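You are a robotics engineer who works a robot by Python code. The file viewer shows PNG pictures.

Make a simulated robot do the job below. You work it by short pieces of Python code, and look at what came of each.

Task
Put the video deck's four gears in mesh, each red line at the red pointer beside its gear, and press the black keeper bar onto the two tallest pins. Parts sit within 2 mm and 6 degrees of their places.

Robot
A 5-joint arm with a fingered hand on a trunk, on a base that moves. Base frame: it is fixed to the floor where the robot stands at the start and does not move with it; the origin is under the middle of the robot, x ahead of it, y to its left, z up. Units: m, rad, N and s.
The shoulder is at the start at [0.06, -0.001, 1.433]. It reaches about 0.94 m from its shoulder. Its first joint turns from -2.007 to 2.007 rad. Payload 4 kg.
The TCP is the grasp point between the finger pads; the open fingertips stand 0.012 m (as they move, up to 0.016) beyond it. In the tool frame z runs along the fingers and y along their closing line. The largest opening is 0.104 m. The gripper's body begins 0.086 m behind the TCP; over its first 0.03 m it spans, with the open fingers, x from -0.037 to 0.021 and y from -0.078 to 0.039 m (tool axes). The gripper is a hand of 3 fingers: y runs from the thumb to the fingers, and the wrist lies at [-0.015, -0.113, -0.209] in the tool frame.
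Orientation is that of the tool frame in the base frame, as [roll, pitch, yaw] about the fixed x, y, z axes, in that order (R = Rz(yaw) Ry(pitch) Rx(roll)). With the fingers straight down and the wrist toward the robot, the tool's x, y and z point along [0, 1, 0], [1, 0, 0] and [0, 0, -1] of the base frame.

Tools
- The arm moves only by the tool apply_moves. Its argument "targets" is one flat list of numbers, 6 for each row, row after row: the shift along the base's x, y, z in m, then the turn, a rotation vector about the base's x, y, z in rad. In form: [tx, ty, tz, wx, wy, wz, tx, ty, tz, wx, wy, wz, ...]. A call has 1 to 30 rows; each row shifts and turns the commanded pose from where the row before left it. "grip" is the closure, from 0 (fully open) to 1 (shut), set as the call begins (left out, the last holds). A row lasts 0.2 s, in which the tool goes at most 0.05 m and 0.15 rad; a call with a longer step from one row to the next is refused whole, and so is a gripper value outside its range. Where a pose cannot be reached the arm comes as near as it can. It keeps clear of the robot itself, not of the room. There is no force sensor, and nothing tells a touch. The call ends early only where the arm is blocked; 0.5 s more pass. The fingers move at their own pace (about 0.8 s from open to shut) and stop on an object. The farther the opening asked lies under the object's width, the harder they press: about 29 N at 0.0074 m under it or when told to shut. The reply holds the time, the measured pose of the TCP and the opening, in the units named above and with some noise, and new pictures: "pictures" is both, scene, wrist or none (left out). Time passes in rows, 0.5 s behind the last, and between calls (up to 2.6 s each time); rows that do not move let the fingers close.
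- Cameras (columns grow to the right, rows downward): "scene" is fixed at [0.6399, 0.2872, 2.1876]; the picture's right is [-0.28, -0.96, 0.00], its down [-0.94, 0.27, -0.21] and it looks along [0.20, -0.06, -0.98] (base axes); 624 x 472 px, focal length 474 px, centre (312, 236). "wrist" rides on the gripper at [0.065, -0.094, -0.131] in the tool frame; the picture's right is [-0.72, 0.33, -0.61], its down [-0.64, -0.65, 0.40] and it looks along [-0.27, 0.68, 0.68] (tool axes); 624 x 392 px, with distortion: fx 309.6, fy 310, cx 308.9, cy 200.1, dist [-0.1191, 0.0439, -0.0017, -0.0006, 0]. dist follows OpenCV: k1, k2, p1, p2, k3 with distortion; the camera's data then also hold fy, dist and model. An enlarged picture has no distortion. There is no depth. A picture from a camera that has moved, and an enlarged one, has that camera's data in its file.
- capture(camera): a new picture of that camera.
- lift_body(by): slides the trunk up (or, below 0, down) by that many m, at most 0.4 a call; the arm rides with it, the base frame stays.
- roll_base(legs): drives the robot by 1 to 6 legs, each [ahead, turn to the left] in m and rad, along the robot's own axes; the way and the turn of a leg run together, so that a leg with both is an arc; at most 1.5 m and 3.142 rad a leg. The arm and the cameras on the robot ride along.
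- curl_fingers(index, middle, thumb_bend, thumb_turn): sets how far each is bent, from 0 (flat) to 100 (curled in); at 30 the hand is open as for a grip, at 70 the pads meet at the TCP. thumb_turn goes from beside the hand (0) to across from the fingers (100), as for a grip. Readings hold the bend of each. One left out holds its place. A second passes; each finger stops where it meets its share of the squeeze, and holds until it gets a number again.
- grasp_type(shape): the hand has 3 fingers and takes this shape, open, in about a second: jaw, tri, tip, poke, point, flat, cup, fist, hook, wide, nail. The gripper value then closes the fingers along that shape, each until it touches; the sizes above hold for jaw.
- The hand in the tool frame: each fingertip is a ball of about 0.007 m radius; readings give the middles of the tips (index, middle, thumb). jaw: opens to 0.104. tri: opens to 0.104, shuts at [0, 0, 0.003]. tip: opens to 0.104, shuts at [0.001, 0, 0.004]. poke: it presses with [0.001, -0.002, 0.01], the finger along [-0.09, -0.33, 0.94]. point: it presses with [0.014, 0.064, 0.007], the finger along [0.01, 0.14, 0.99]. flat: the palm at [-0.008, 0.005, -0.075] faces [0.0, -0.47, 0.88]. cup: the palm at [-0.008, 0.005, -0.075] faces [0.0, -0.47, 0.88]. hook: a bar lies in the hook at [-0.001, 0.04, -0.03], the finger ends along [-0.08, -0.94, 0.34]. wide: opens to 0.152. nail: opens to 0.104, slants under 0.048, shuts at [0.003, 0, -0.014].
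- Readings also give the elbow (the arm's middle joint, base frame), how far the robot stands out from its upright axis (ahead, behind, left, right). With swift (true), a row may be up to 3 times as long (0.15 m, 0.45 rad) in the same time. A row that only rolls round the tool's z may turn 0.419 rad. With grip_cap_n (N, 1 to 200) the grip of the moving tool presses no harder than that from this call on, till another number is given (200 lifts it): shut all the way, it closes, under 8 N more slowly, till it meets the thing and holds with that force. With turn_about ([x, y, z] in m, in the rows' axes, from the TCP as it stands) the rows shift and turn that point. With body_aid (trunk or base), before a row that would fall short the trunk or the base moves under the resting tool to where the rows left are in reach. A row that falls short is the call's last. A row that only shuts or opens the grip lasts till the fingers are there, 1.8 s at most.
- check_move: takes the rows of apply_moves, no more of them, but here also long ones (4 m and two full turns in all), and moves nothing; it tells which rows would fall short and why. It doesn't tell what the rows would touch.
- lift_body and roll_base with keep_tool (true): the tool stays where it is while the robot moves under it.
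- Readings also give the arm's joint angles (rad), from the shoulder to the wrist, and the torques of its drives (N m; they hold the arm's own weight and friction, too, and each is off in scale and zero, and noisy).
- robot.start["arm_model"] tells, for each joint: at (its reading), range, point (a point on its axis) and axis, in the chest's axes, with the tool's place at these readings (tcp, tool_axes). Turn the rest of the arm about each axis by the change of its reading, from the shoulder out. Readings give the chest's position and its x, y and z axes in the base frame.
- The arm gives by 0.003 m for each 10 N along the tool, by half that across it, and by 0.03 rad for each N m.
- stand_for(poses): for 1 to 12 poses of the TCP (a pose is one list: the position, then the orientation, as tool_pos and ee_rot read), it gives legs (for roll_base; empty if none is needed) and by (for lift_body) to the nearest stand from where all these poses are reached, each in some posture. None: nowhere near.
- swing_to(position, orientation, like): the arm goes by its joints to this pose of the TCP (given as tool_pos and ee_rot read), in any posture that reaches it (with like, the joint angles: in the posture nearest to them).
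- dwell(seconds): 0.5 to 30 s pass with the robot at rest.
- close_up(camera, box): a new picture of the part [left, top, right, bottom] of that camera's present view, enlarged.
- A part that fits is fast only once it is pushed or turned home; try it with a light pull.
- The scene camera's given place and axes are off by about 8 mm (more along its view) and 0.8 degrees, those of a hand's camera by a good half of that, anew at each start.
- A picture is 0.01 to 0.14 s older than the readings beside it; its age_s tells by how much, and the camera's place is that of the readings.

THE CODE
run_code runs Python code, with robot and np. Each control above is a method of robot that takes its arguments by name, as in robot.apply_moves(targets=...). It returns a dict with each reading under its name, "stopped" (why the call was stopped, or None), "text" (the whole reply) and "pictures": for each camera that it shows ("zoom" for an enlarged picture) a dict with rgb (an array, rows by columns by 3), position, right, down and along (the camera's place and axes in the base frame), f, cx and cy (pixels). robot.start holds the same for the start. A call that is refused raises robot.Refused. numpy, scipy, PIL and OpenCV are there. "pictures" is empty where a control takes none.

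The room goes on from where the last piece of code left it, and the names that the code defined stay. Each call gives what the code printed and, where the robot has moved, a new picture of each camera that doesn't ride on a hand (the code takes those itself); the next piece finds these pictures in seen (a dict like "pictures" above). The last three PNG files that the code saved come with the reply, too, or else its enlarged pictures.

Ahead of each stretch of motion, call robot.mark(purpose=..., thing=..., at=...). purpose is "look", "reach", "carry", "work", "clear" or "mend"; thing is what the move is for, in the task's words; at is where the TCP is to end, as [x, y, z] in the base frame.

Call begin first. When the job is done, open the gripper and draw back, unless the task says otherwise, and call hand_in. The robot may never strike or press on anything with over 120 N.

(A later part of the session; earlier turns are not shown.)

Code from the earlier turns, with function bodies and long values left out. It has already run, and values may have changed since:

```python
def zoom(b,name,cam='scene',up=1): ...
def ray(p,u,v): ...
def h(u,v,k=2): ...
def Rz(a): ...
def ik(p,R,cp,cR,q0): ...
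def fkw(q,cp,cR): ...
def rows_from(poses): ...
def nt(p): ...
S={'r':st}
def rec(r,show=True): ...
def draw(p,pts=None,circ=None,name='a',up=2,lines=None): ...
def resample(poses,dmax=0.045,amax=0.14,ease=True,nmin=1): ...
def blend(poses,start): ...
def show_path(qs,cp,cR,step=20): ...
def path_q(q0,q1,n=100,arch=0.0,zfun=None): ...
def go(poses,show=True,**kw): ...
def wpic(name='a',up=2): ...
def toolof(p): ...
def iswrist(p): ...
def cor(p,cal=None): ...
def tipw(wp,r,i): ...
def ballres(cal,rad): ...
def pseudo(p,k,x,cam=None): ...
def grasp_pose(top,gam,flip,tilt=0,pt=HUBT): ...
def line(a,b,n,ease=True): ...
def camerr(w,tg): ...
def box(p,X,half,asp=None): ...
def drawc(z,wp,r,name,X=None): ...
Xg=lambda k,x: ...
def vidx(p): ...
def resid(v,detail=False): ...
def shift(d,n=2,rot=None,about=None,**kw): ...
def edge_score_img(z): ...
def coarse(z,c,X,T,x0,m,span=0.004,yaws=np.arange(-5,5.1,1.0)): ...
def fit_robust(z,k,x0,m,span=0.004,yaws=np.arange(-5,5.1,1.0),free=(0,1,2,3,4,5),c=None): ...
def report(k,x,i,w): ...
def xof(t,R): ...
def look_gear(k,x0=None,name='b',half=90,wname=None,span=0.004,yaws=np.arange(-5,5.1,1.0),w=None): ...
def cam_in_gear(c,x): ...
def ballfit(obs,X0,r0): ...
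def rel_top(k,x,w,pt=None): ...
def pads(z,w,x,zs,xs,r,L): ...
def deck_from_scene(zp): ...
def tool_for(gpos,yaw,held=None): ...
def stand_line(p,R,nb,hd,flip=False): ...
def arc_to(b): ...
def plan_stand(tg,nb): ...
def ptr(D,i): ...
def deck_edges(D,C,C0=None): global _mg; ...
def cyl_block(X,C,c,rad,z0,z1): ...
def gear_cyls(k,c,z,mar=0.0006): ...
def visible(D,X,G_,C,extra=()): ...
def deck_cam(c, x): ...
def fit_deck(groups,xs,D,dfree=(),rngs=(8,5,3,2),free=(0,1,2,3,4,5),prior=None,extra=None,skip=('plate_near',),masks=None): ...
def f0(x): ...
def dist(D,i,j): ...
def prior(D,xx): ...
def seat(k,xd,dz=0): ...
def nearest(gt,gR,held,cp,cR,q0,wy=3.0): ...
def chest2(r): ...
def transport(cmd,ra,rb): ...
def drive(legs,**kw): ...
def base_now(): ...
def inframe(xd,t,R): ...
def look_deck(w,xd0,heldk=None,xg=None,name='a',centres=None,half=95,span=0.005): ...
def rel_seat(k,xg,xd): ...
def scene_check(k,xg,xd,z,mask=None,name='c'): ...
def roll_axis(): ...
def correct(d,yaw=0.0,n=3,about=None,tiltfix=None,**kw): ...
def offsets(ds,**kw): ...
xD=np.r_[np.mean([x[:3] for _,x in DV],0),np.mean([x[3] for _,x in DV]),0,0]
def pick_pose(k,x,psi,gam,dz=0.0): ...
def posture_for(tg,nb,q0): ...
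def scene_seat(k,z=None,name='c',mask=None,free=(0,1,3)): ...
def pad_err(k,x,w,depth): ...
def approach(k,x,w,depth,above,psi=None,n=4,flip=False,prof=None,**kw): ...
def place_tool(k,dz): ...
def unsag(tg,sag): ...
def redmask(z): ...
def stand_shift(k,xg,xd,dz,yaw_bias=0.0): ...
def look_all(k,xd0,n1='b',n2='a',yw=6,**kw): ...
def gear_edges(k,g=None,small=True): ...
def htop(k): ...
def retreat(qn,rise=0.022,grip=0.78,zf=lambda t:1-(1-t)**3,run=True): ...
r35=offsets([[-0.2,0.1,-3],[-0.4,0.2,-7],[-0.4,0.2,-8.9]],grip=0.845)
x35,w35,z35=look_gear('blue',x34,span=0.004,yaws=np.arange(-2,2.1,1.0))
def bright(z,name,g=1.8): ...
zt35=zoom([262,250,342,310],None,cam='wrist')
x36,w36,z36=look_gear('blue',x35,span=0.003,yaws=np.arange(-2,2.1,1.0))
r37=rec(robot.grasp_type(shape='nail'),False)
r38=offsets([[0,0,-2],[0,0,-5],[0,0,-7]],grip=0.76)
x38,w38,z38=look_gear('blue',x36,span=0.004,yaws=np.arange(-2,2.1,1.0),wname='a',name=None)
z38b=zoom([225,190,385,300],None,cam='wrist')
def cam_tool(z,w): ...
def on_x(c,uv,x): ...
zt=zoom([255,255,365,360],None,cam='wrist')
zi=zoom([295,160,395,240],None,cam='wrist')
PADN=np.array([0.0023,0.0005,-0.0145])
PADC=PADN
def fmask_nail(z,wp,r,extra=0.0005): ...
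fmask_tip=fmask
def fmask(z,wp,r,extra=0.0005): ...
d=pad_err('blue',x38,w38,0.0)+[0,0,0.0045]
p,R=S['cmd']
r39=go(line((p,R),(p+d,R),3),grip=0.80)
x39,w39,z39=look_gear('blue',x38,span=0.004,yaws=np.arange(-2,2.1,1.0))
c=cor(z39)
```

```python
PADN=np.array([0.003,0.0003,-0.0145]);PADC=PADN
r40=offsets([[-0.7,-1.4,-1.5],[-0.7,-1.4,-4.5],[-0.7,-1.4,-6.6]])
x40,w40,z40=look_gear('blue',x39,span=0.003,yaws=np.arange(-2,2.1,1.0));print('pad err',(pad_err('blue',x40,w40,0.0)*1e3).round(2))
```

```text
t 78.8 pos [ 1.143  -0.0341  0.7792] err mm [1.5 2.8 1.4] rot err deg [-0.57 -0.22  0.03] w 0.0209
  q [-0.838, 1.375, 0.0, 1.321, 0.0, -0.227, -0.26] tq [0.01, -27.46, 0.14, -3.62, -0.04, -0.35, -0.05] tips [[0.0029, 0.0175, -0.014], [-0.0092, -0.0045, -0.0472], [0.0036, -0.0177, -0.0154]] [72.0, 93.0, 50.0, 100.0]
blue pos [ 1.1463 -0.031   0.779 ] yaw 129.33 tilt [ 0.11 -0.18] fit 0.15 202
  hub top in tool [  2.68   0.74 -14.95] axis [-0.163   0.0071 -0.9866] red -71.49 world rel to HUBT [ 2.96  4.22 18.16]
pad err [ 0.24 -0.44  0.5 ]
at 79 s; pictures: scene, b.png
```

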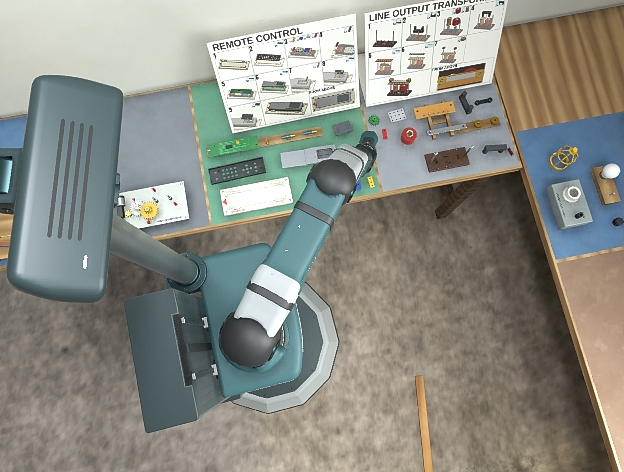

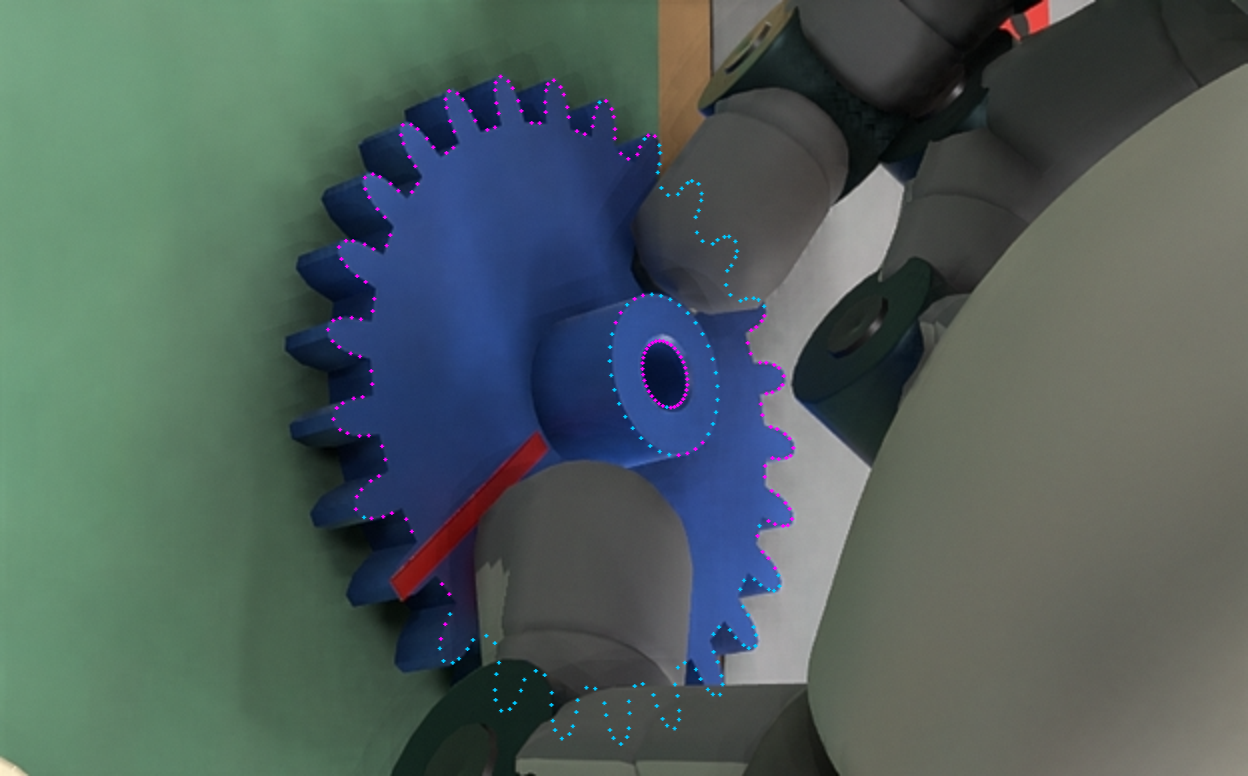

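```python
r41=offsets([[0,0,-0.8],[0,0,-0.8],[0,0,-0.8],[0,0,-0.8]],grip=1.0,grip_cap_n=7)
x41,w41,z41=look_gear('blue',x40,span=0.003,yaws=np.arange(-4,4.1,1.0));print('pad err',(pad_err('blue',x41,w41,0.0)*1e3).round(2))
```

```text
t 80.1 pos [ 1.1428 -0.036   0.7786] err mm [1.3 0.9 1.6] rot err deg [-0.63 -0.31  0.04] w 0.0099
  q [-0.838, 1.379, 0.0, 1.319, 0.0, -0.229, -0.258] tq [0.06, -26.86, 0.3, -3.33, -0.05, -0.15, -0.03] tips [[0.0022, 0.0101, -0.0145], [-0.0098, -0.0035, -0.0509], [0.0026, -0.0136, -0.0149]] [75.0, 95.0, 50.0, 100.0]
blue pos [ 1.1456 -0.0296  0.7793] yaw 131.38 tilt [ 0.01 -0.1 ] fit 0.12 158
  hub top in tool [  2.22  -1.03 -15.57] axis [-0.1622  0.0099 -0.9867] red -73.51 world rel to HUBT [ 1.23  4.91 18.83]
pad err [-1.46  0.2   1.17]
at 80 s; pictures: scene, b.png
```

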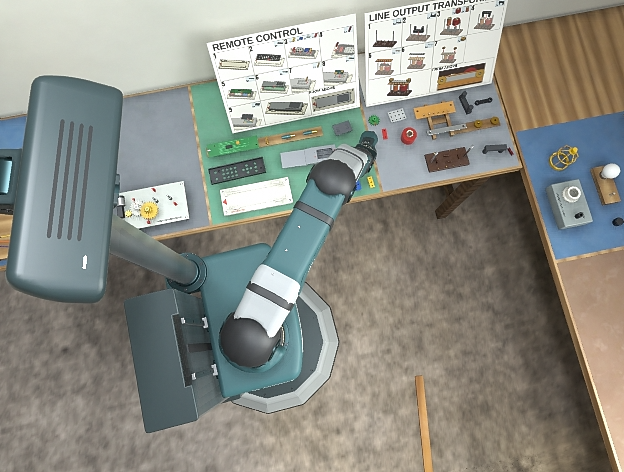

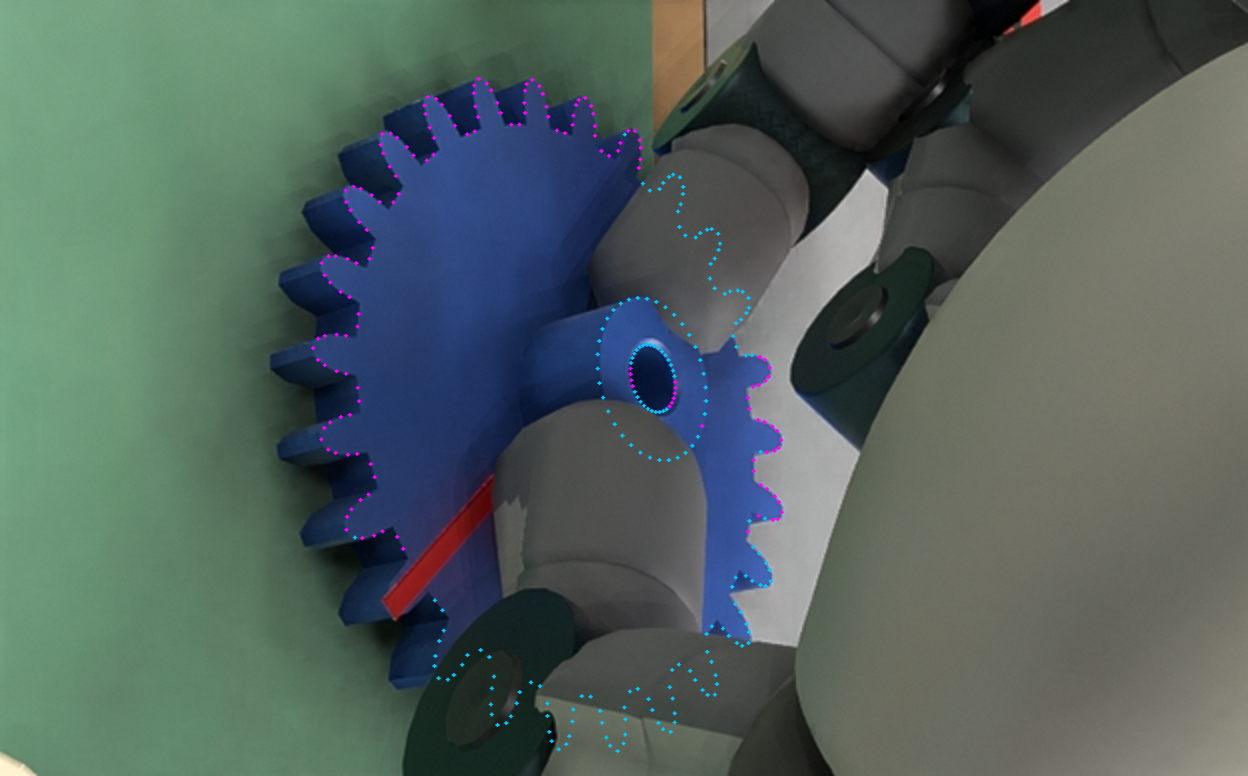

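```python
robot.mark(purpose='carry',thing='blue gear',at=[1.165,0.64,0.81])
r42=offsets([[0,0,4],[0,0,11],[0,0,17]])
x42,w42,z42=look_gear('blue',span=0.004,yaws=np.arange(-6,6.1,1.0))
```

```text
t 81.1 pos [ 1.1423 -0.0345  0.7932] err mm [ 0.8  2.4 -0.8] rot err deg [-0.57 -0.22  0.03] w 0.0082
  q [-0.838, 1.333, 0.0, 1.361, 0.0, -0.223, -0.26] tq [0.35, -29.18, 0.39, -5.13, -0.04, -0.49, -0.02] tips [[0.0027, 0.0094, -0.0145], [-0.0084, -0.0037, -0.0594], [0.0028, -0.0123, -0.0157]] [74.0, 100.0, 50.0, 100.0]
blue pos [ 1.1443 -0.0302  0.7944] yaw 130.94 tilt [1.04 2.98] fit 0.11 143
  hub top in tool [  2.72  -0.47 -15.14] axis [-0.1492  0.063  -0.9868] red -73.4 world rel to HUBT [ 1.96  4.96 18.33]
at 81 s; pictures: scene, b.png
```

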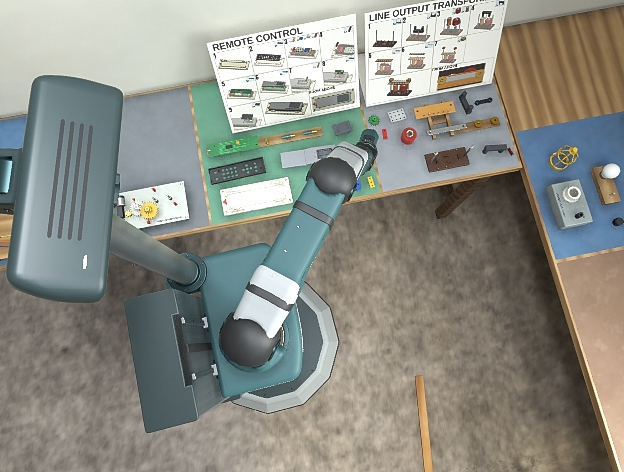

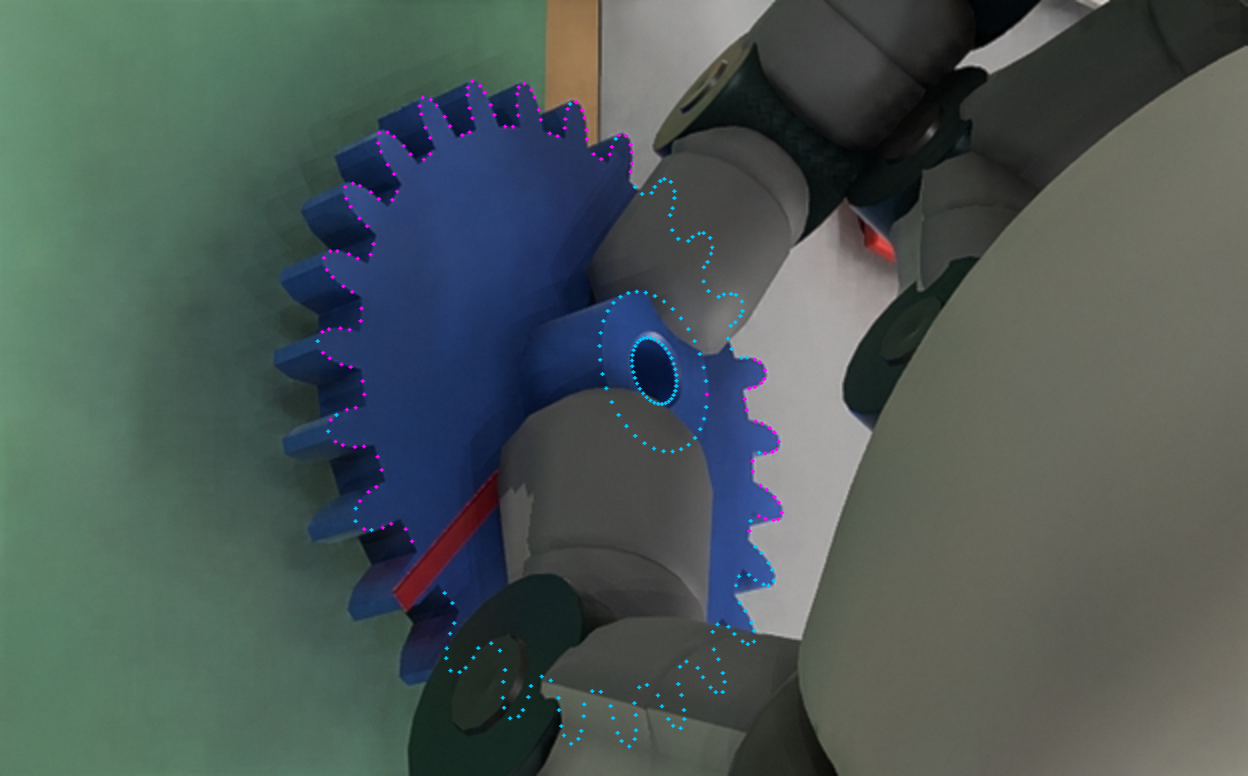

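```python
r43=shift([0,0,0.05],4)
x43,w43,z43=look_gear('blue',span=0.003,yaws=np.arange(-6,6.1,1.0))
SAGF=np.array([0.0,0.45,0.1])
YB=+0.9   # centre of the backlash, as the yellow gear stands
def place_tool(k,dz,yaw=0.0):
    gt,gR=seat(k,xD,dz);R=Rz(yaw)@gR@S['held'][1].T;return gt-R@S['held'][0],R
tg=unsag(place_tool('blue',0.048,YB),SAGF)
b,hd,leg,qP,e=posture_for(tg,0.632,[-1.7,1.3,0,1.2,0,1.3,2.85]);print(b,nt(b),hd,leg,qP,e)
cp,cR=chest2(S['r']);p,R=S['cmd'];q0,e0=ik(p,R,cp,cR,S['r']['joint angles']);print(e0)
qs=path_q(q0,qP,zfun=lambda t:1-(1-t)**4,arch=0.018);show_path(qs,cp,cR,10)
poses=resample(blend([fkw(q,cp,cR) for q in qs],(p,R)),0.04,0.125);print(len(poses))
print(robot.check_move(targets=rows_from(poses[:31]))['text'])
```

```text
t 82.3 pos [ 1.1423 -0.0363  0.8449] err mm [0.8 0.6 0.9] rot err deg [-0.57 -0.22  0.03] w 0.0081
  q [-0.836, 1.197, 0.0, 1.468, 0.0, -0.194, -0.26] tq [-0.22, -29.3, 0.47, -4.75, -0.03, -0.57, 0.07] tips [[0.0027, 0.0094, -0.0145], [-0.0084, -0.0037, -0.0594], [0.0028, -0.0123, -0.0157]] [74.0, 100.0, 50.0, 100.0]
blue pos [ 1.1435 -0.0293  0.8455] yaw 130.3 tilt [1.01 3.05] fit 0.13 136
  hub top in tool [  2.66  -0.5  -14.94] axis [-0.1471  0.0632 -0.9871] red -72.81 world rel to HUBT [ 1.9   4.87 18.14]
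[0.68868929 0.64988169] [0.632      0.70513485] -96.17699448410448 [-0.1859635973687438, -0.07900533580973343] [-1.80473763  1.35279385  0.          1.04088632  0.          1.46228075  2.91862814] 1.636322284445151e-05
0.0011773243627845446
tcp [1.141 0.059 0.844] wrist [1.048 0.127 1.053] elbow [0.894 0.252 1.349] cam [1.096 0.177 0.963] [-0.83  1.19  1.46 -0.18 -0.26]
tcp [1.17  0.128 0.855] wrist [1.087 0.162 1.076] elbow [0.91  0.28  1.362] cam [1.144 0.223 0.998] [-0.93  1.16  1.45  0.01  0.06]
tcp [1.19  0.197 0.863] wrist [1.122 0.203 1.092] elbow [0.924 0.308 1.369] cam [1.187 0.266 1.023] [-1.03  1.13  1.43  0.19  0.37]
tcp [1.201 0.265 0.87 ] wrist [1.15  0.249 1.102] elbow [0.936 0.337 1.373] cam [1.222 0.307 1.037] [-1.13  1.12  1.42  0.35  0.69]
tcp [1.203 0.328 0.874] wrist [1.173 0.298 1.109] elbow [0.946 0.367 1.375] cam [1.249 0.347 1.04 ] [-1.22  1.12  1.4   0.51  1.01]
tcp [1.197 0.387 0.876] wrist [1.19  0.35  1.111] elbow [0.954 0.397 1.374] cam [1.267 0.385 1.035] [-1.32  1.12  1.39  0.66  1.33]
tcp [1.186 0.439 0.875] wrist [1.203 0.403 1.111] elbow [0.96  0.427 1.37 ] cam [1.274 0.422 1.024] [-1.42  1.13  1.36  0.81  1.65]
tcp [1.169 0.485 0.873] wrist [1.212 0.458 1.106] elbow [0.964 0.459 1.362] cam [1.273 0.456 1.01 ] [-1.51  1.16  1.32  0.97  1.96]
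tcp [1.149 0.525 0.869] wrist [1.219 0.515 1.097] elbow [0.967 0.491 1.348] cam [1.264 0.49  0.995] [-1.61  1.2   1.26  1.13  2.28]
tcp [1.127 0.56  0.864] wrist [1.222 0.573 1.082] elbow [0.967 0.523 1.326] cam [1.249 0.525 0.983] [-1.71  1.26  1.17  1.29  2.6 ]
tcp [1.103 0.59  0.859] wrist [1.221 0.633 1.061] elbow [0.964 0.556 1.296] cam [1.23  0.561 0.974] [-1.8   1.35  1.04  1.46  2.92]
24
every row is in reach
fingertips at the last pose, as now bent (base frame): [[1.143, 0.489, 0.873], [1.155, 0.5, 0.919], [1.164, 0.498, 0.874]]
at 82 s; pictures: scene, b.png
```

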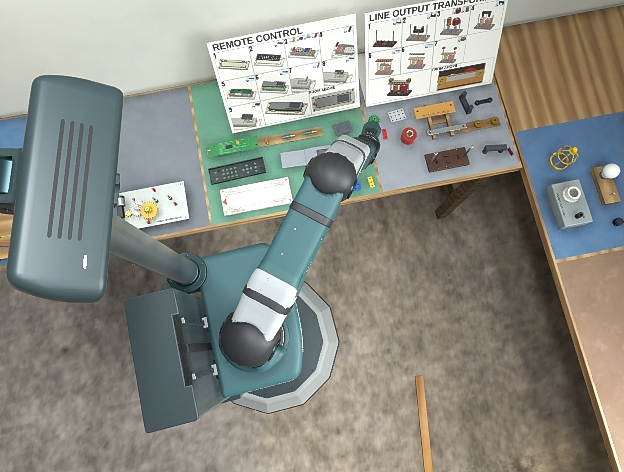

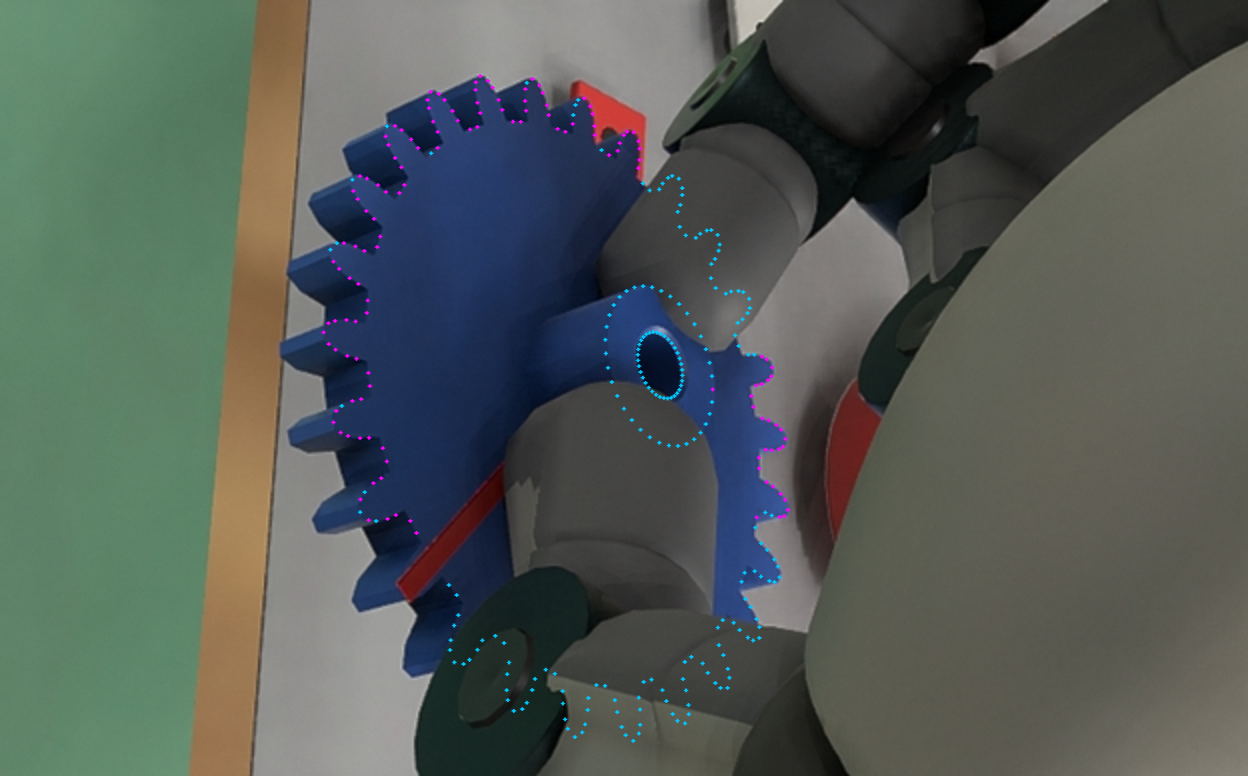

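```python
r44=rec(robot.dwell(seconds=1.0),False);print(r44['fingertips'],r44['width'])
x44,w44,z44=look_gear('blue',span=0.003,yaws=np.arange(-6,6.1,1.0))
```

```text
[[0.0027, 0.0094, -0.0145], [-0.0084, -0.0037, -0.0594], [0.0031, -0.014, -0.0149]] 0.0083
blue pos [ 1.1437 -0.0293  0.8452] yaw 131.37 tilt [0.9  2.13] fit 0.16 143
  hub top in tool [  2.63  -0.82 -14.87] axis [-0.1539  0.0477 -0.9869] red -73.78 world rel to HUBT [ 1.62  5.   18.07]
at 83 s; pictures: scene, b.png
```

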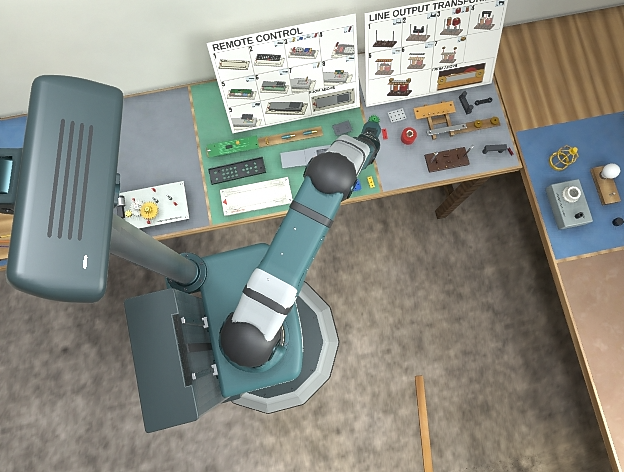

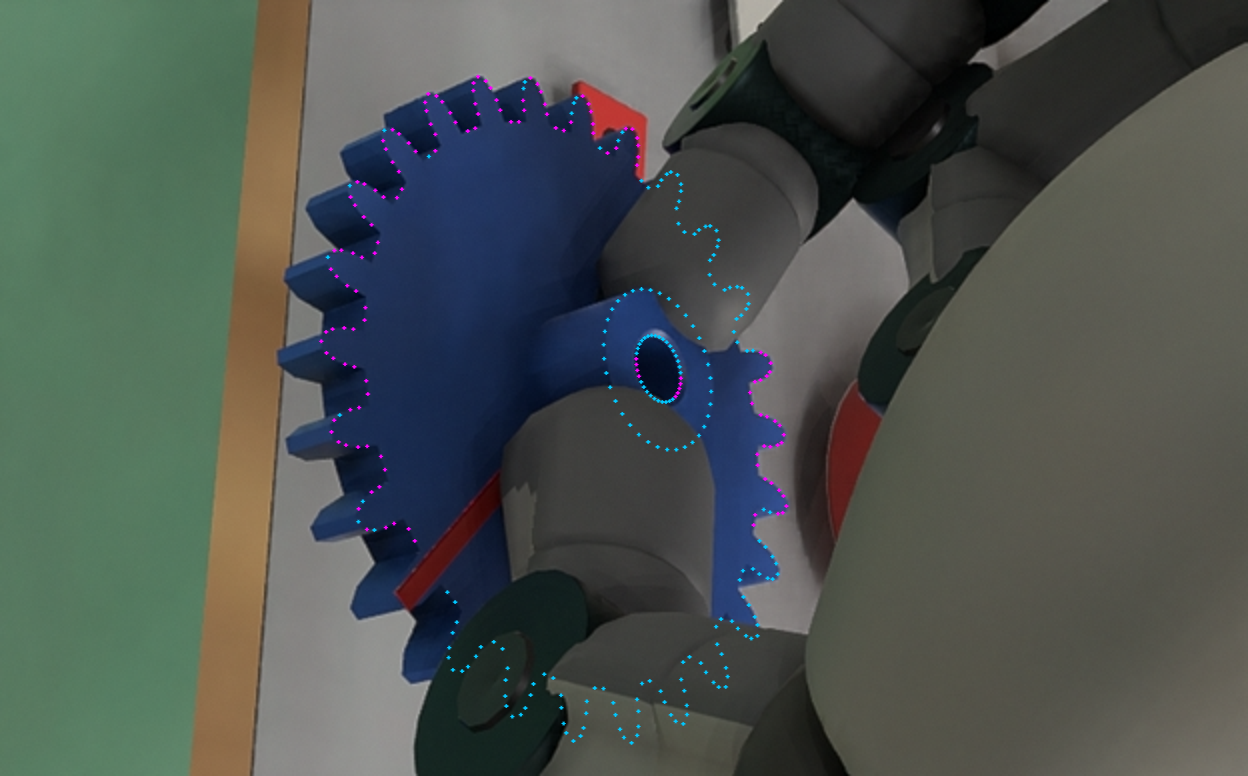

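```python
tg=unsag(place_tool('blue',0.048,YB),SAGF)
b,hd,leg,qP,e=posture_for(tg,0.6255,[-1.7,1.3,0,1.2,0,1.3,2.85]);print(b,nt(b),hd,leg,qP,e)
qs=path_q(q0,qP,zfun=lambda t:1-(1-t)**4,arch=0.016)
poses=resample(blend([fkw(q,cp,cR) for q in qs],S['cmd']),0.04,0.125);print(len(poses))
c=robot.check_move(targets=rows_from(poses[:31]));print(c['text'])
if 'every row' in c['text']:
    r45=go(poses)
    x45,w45,z45=look_gear('blue',span=0.004,yaws=np.arange(-6,6.1,1.0),wname='a')
```

```text
[0.68335132 0.66401699] [0.6255     0.71877489] -92.50843840347974 [-0.19985045239830954, -0.014976939103855889] [-1.71080884  1.33965227  0.          1.06359282  0.          1.4387176   2.90374148] 1.733708748367812e-05
25
every row is in reach
fingertips at the last pose, as now bent (base frame): [[1.148, 0.445, 0.873], [1.161, 0.455, 0.919], [1.17, 0.452, 0.873]]
t 88.5 pos [1.1548 0.4539 0.8593] err mm [-0.   2.   0.5] rot err deg [0.11 0.56 0.33] w 0.0083
  q [-1.716, 1.358, 0.0, 1.038, 0.0, 1.456, 2.901] tq [0.41, -29.43, 0.56, -5.3, -0.1, 0.74, -0.09] tips [[0.0027, 0.0094, -0.0145], [-0.0084, -0.0037, -0.0594], [0.0031, -0.014, -0.0149]] [75.0, 100.0, 50.0, 100.0]
blue pos [1.1584 0.4496 0.858 ] yaw 2.0 tilt [-0.66  0.75] fit 0.16 160
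  hub top in tool [  2.77  -1.   -14.9 ] axis [-0.1614  0.0328 -0.9863] red -74.95 world rel to HUBT [ 3.63 -4.24 18.04]
at 88 s; pictures: scene, a.png, b.png
```

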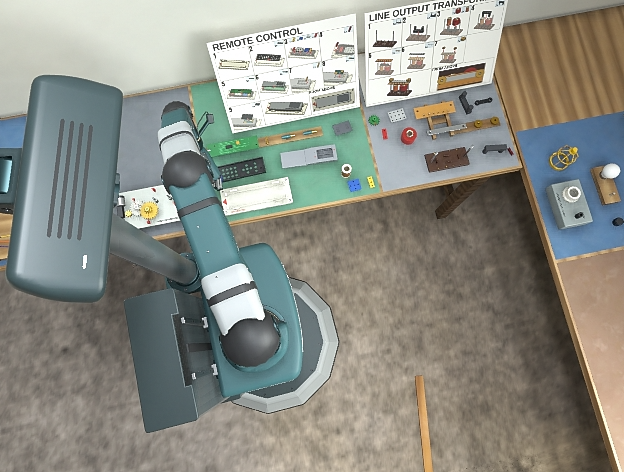

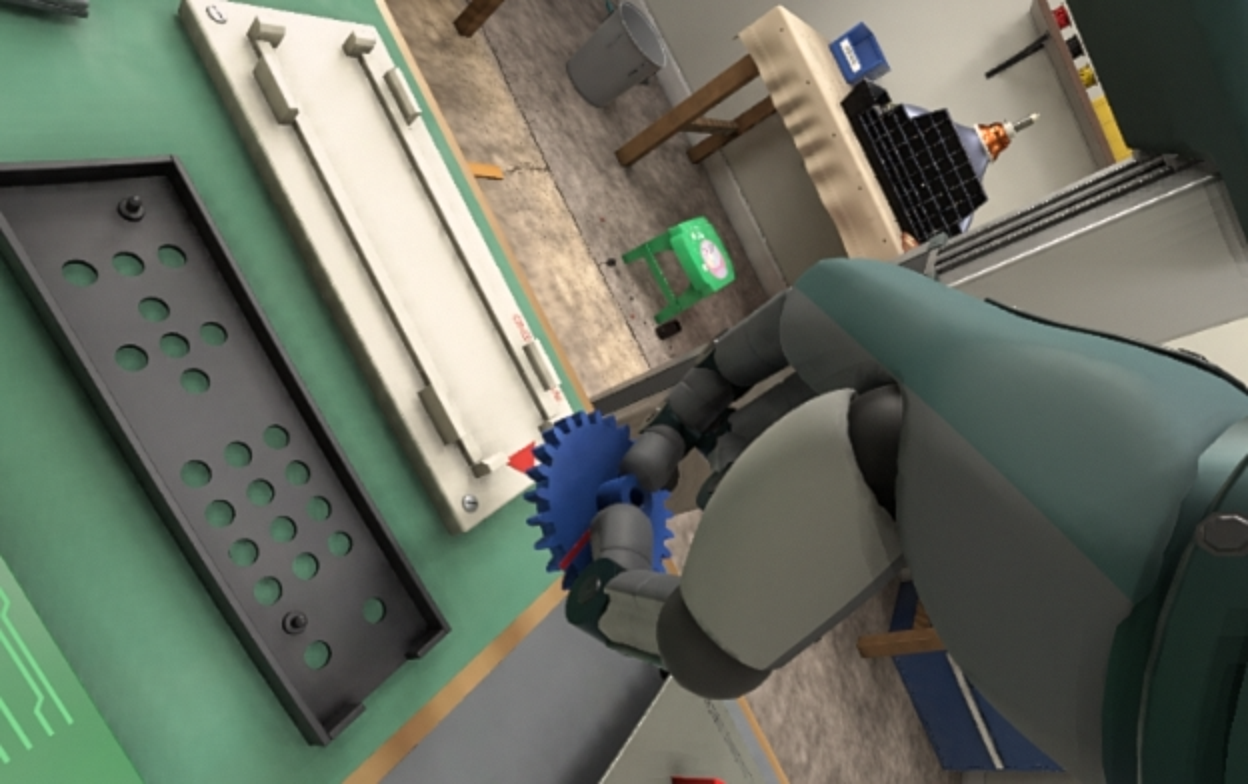

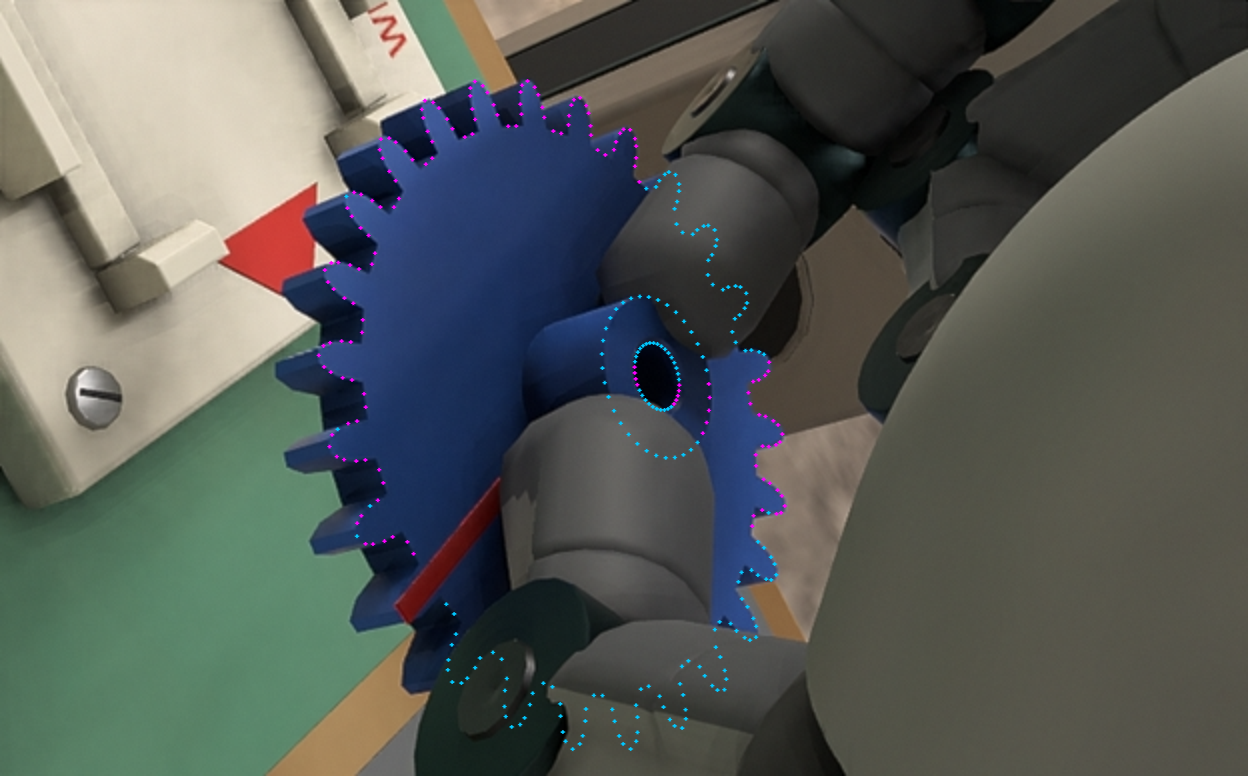

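```python
L,_=stand_shift('blue',x45,xD,0.045,yaw_bias=YB+0.4);print(L)
r46=drive([[L,0.0]]);print(r46['fingertips'])
CB=[[0.0,-0.09,0.008],[-0.01,-0.01,0.005]]
x46,w46,z46=look_gear('blue',span=0.003,yaws=np.arange(-6,6.1,1.0));xd46=look_deck(w46,xD,'blue',x46,centres=CB);d,e=rel_seat('blue',x46,xd46);print(stand_shift('blue',x46,xd46,0.04,YB)[0])
```

```text
-0.2120274715336889
t 90.4 base [0.6821 0.6752] -91.66 nt [0.6233 0.7298] stopped None tool [1.1609, 0.6644, 0.8583] cmd [1.1607 0.6627 0.8588] chest z [0.0003, 0.0004, 1.0]
[[0.0027, 0.0094, -0.0145], [-0.0084, -0.0037, -0.0594], [0.0031, -0.014, -0.0149]]
blue pos [1.1634 0.6609 0.8583] yaw 2.16 tilt [-0.49  0.89] fit 0.15 152
  hub top in tool [  2.77  -1.01 -14.91] axis [-0.1613  0.0322 -0.9864] red -74.95 world rel to HUBT [ 3.68 -4.29 18.02]
deck [1.1567 0.6992 0.7948] [ 0.17 -0.02  0.02] [(0.11, 133, 137), (0.19, 110, 113), (0.24, 214, 218)]
blue vs seat: bottom [-1.34 19.78 46.53] top [-1.13 19.89 60.33] rot [-0.45  0.89  3.36]
-0.0044537463128587465
at 90 s; pictures: scene, b.png, a.png
```

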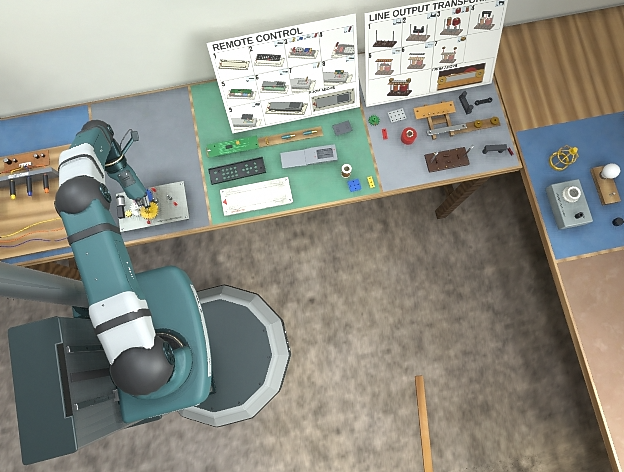

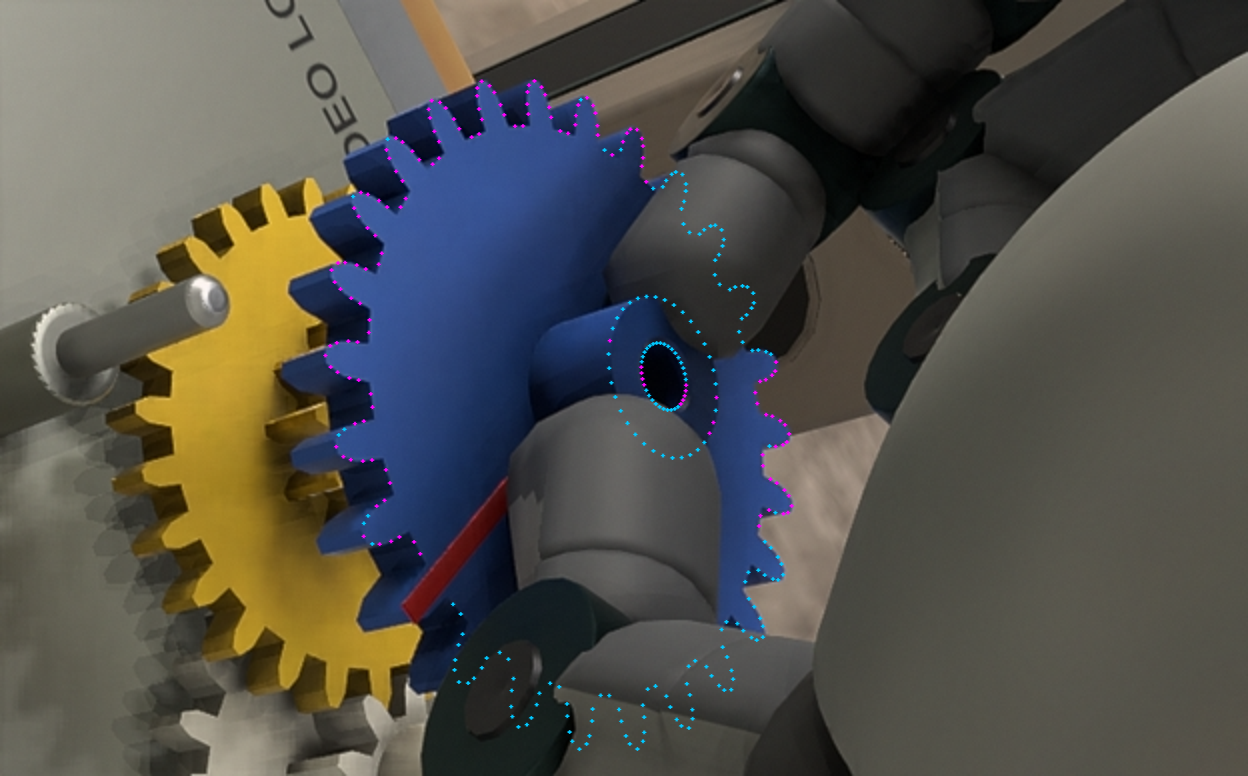

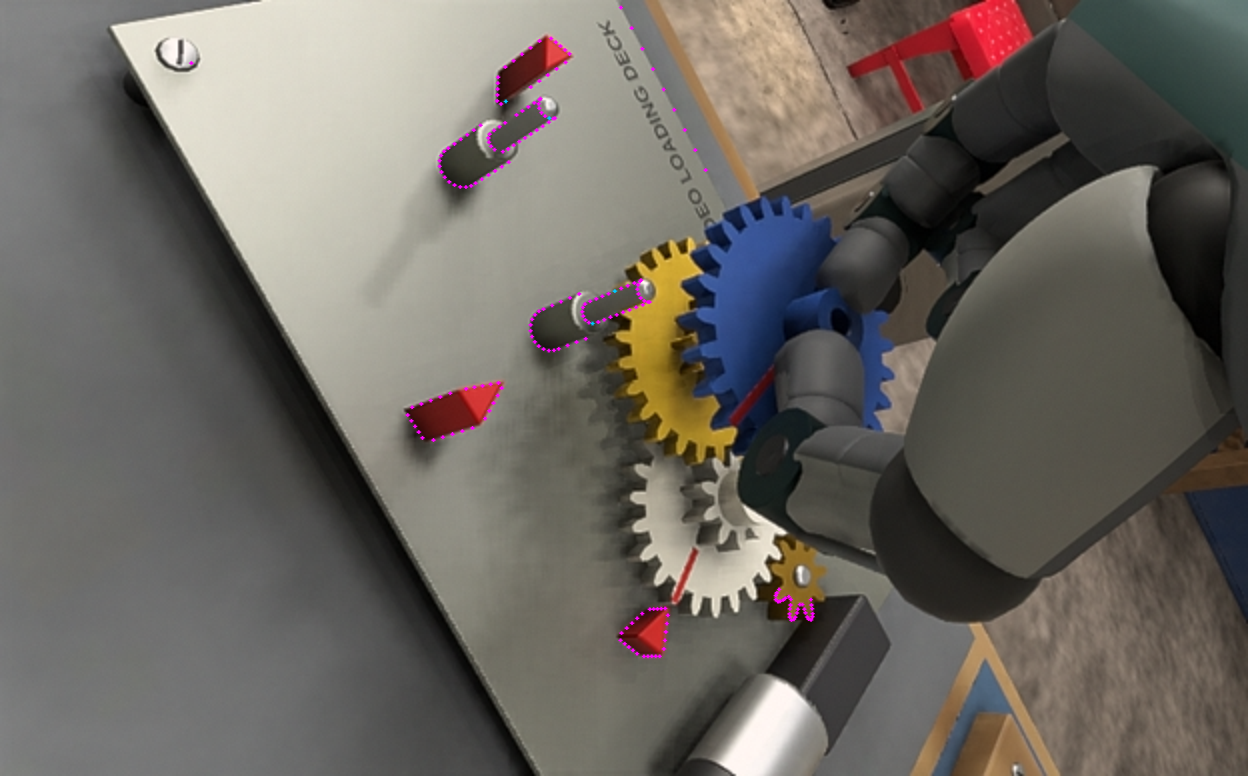

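```python
r47=correct([0.0013,-0.0198,-0.021],YB-3.36,4,tiltfix=[0.45,-0.89])
x47,xd47,d,e=look_all('blue',xd46,centres=CB)
```

```text
plan q [-1.67   1.38   1.044  1.402  2.907] left-over rot [-0.49 -0.04  0.01]
t 91.6 pos [1.1633 0.6439 0.8375] err mm [ 1.1  0.9 -0.3] rot err deg [0.2  0.44 0.39] w 0.0083
  q [-1.67, 1.4, 0.0, 1.016, 0.0, 1.419, 2.901] tq [-0.61, -29.87, -0.05, -5.4, -0.06, 0.7, -0.12] tips [[0.0027, 0.0094, -0.0145], [-0.0084, -0.0037, -0.0594], [0.0031, -0.014, -0.0149]] [75.0, 100.0, 50.0, 100.0]
blue pos [1.1655 0.6382 0.8383] yaw -0.39 tilt [-0.55 -0.23] fit 0.15 153
  hub top in tool [  2.77  -1.01 -14.88] axis [-0.1632  0.0326 -0.9861] red -75.01 world rel to HUBT [ 3.13 -4.44 18.06]
deck [1.1569 0.6981 0.7962] [ 0.12  0.03 -0.01] [(0.17, 91, 93), (0.19, 101, 106), (0.25, 210, 212)]
blue vs seat: bottom [ 0.57 -1.75 25.22] top [ 0.52 -1.62 39.02] rot [-0.58 -0.22  0.86]
at 92 s; pictures: scene, b.png, a.png
```

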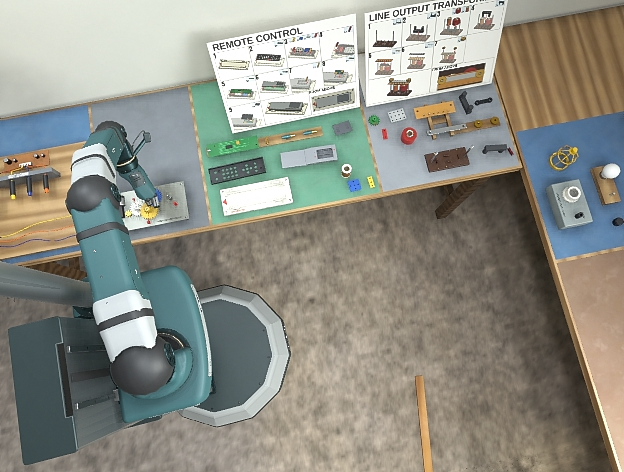

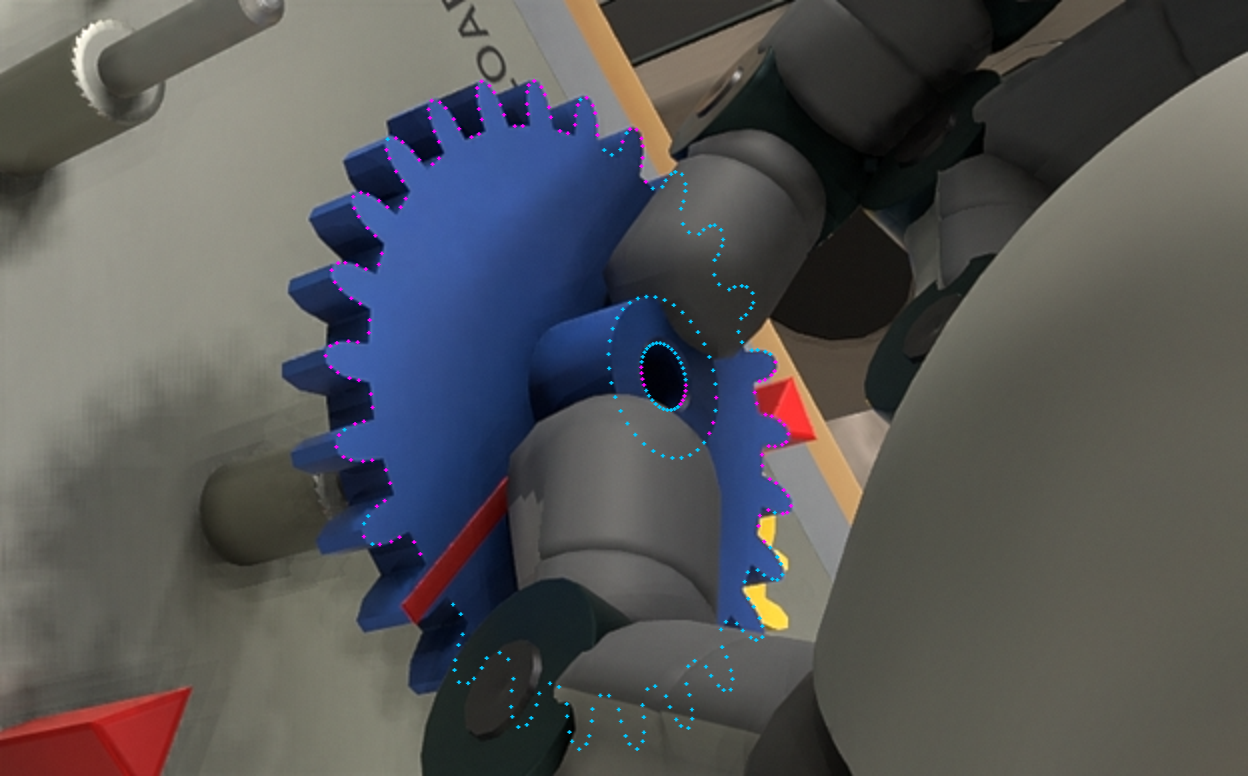

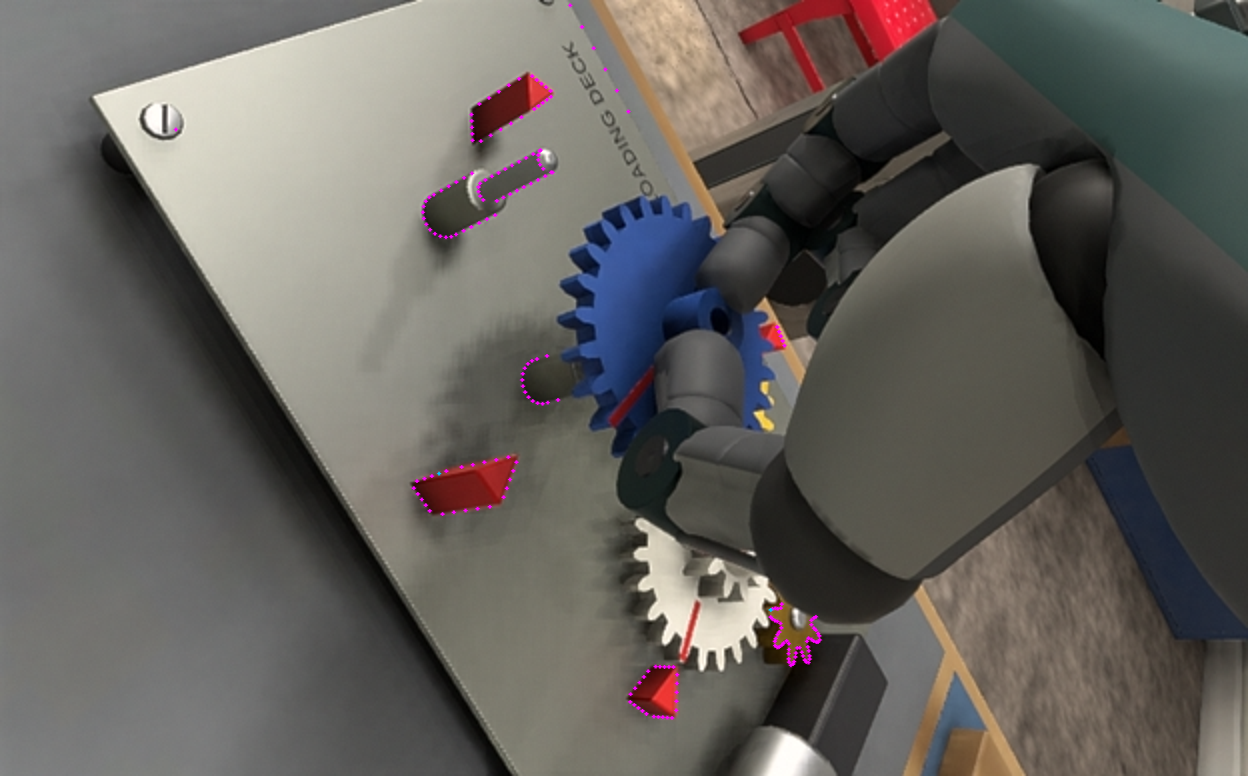

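```python
import inspect
robot.mark(purpose='carry',thing='blue gear',at=[1.1617,0.6448,0.813])
r=offsets([[-0.3,0.9,-0.3],[-0.6,1.7,-0.6]])
x48,xd48,d48,e48=look_all('blue',xd47,centres=CB)
```

```text
t 92.3 pos [1.1629 0.6451 0.8368] err mm [ 1.3  0.4 -0.4] rot err deg [0.18 0.55 0.47] w 0.0083
  q [-1.676, 1.4, 0.0, 1.018, 0.0, 1.417, 2.902] tq [-0.07, -30.6, 0.34, -4.78, -0.08, 0.63, 0.02] tips [[0.0027, 0.0094, -0.0145], [-0.0084, -0.0037, -0.0594], [0.0031, -0.014, -0.0149]] [75.0, 100.0, 50.0, 100.0]
blue pos [1.1655 0.642  0.8359] yaw -0.2 tilt [-0.63 -0.24] fit 0.14 153
  hub top in tool [  2.78  -1.03 -14.91] axis [-0.1631  0.0328 -0.9861] red -75.0 world rel to HUBT [ 3.17 -4.41 18.09]
deck [1.1576 0.6998 0.794 ] [ 0.14 -0.01 -0.09] [(0.15, 85, 89), (0.21, 83, 87), (0.24, 206, 209)]
blue vs seat: bottom [-0.01  0.35 24.95] top [-0.04  0.5  38.75] rot [-0.62 -0.14  1.03]
at 92 s; pictures: scene, b.png, a.png
```

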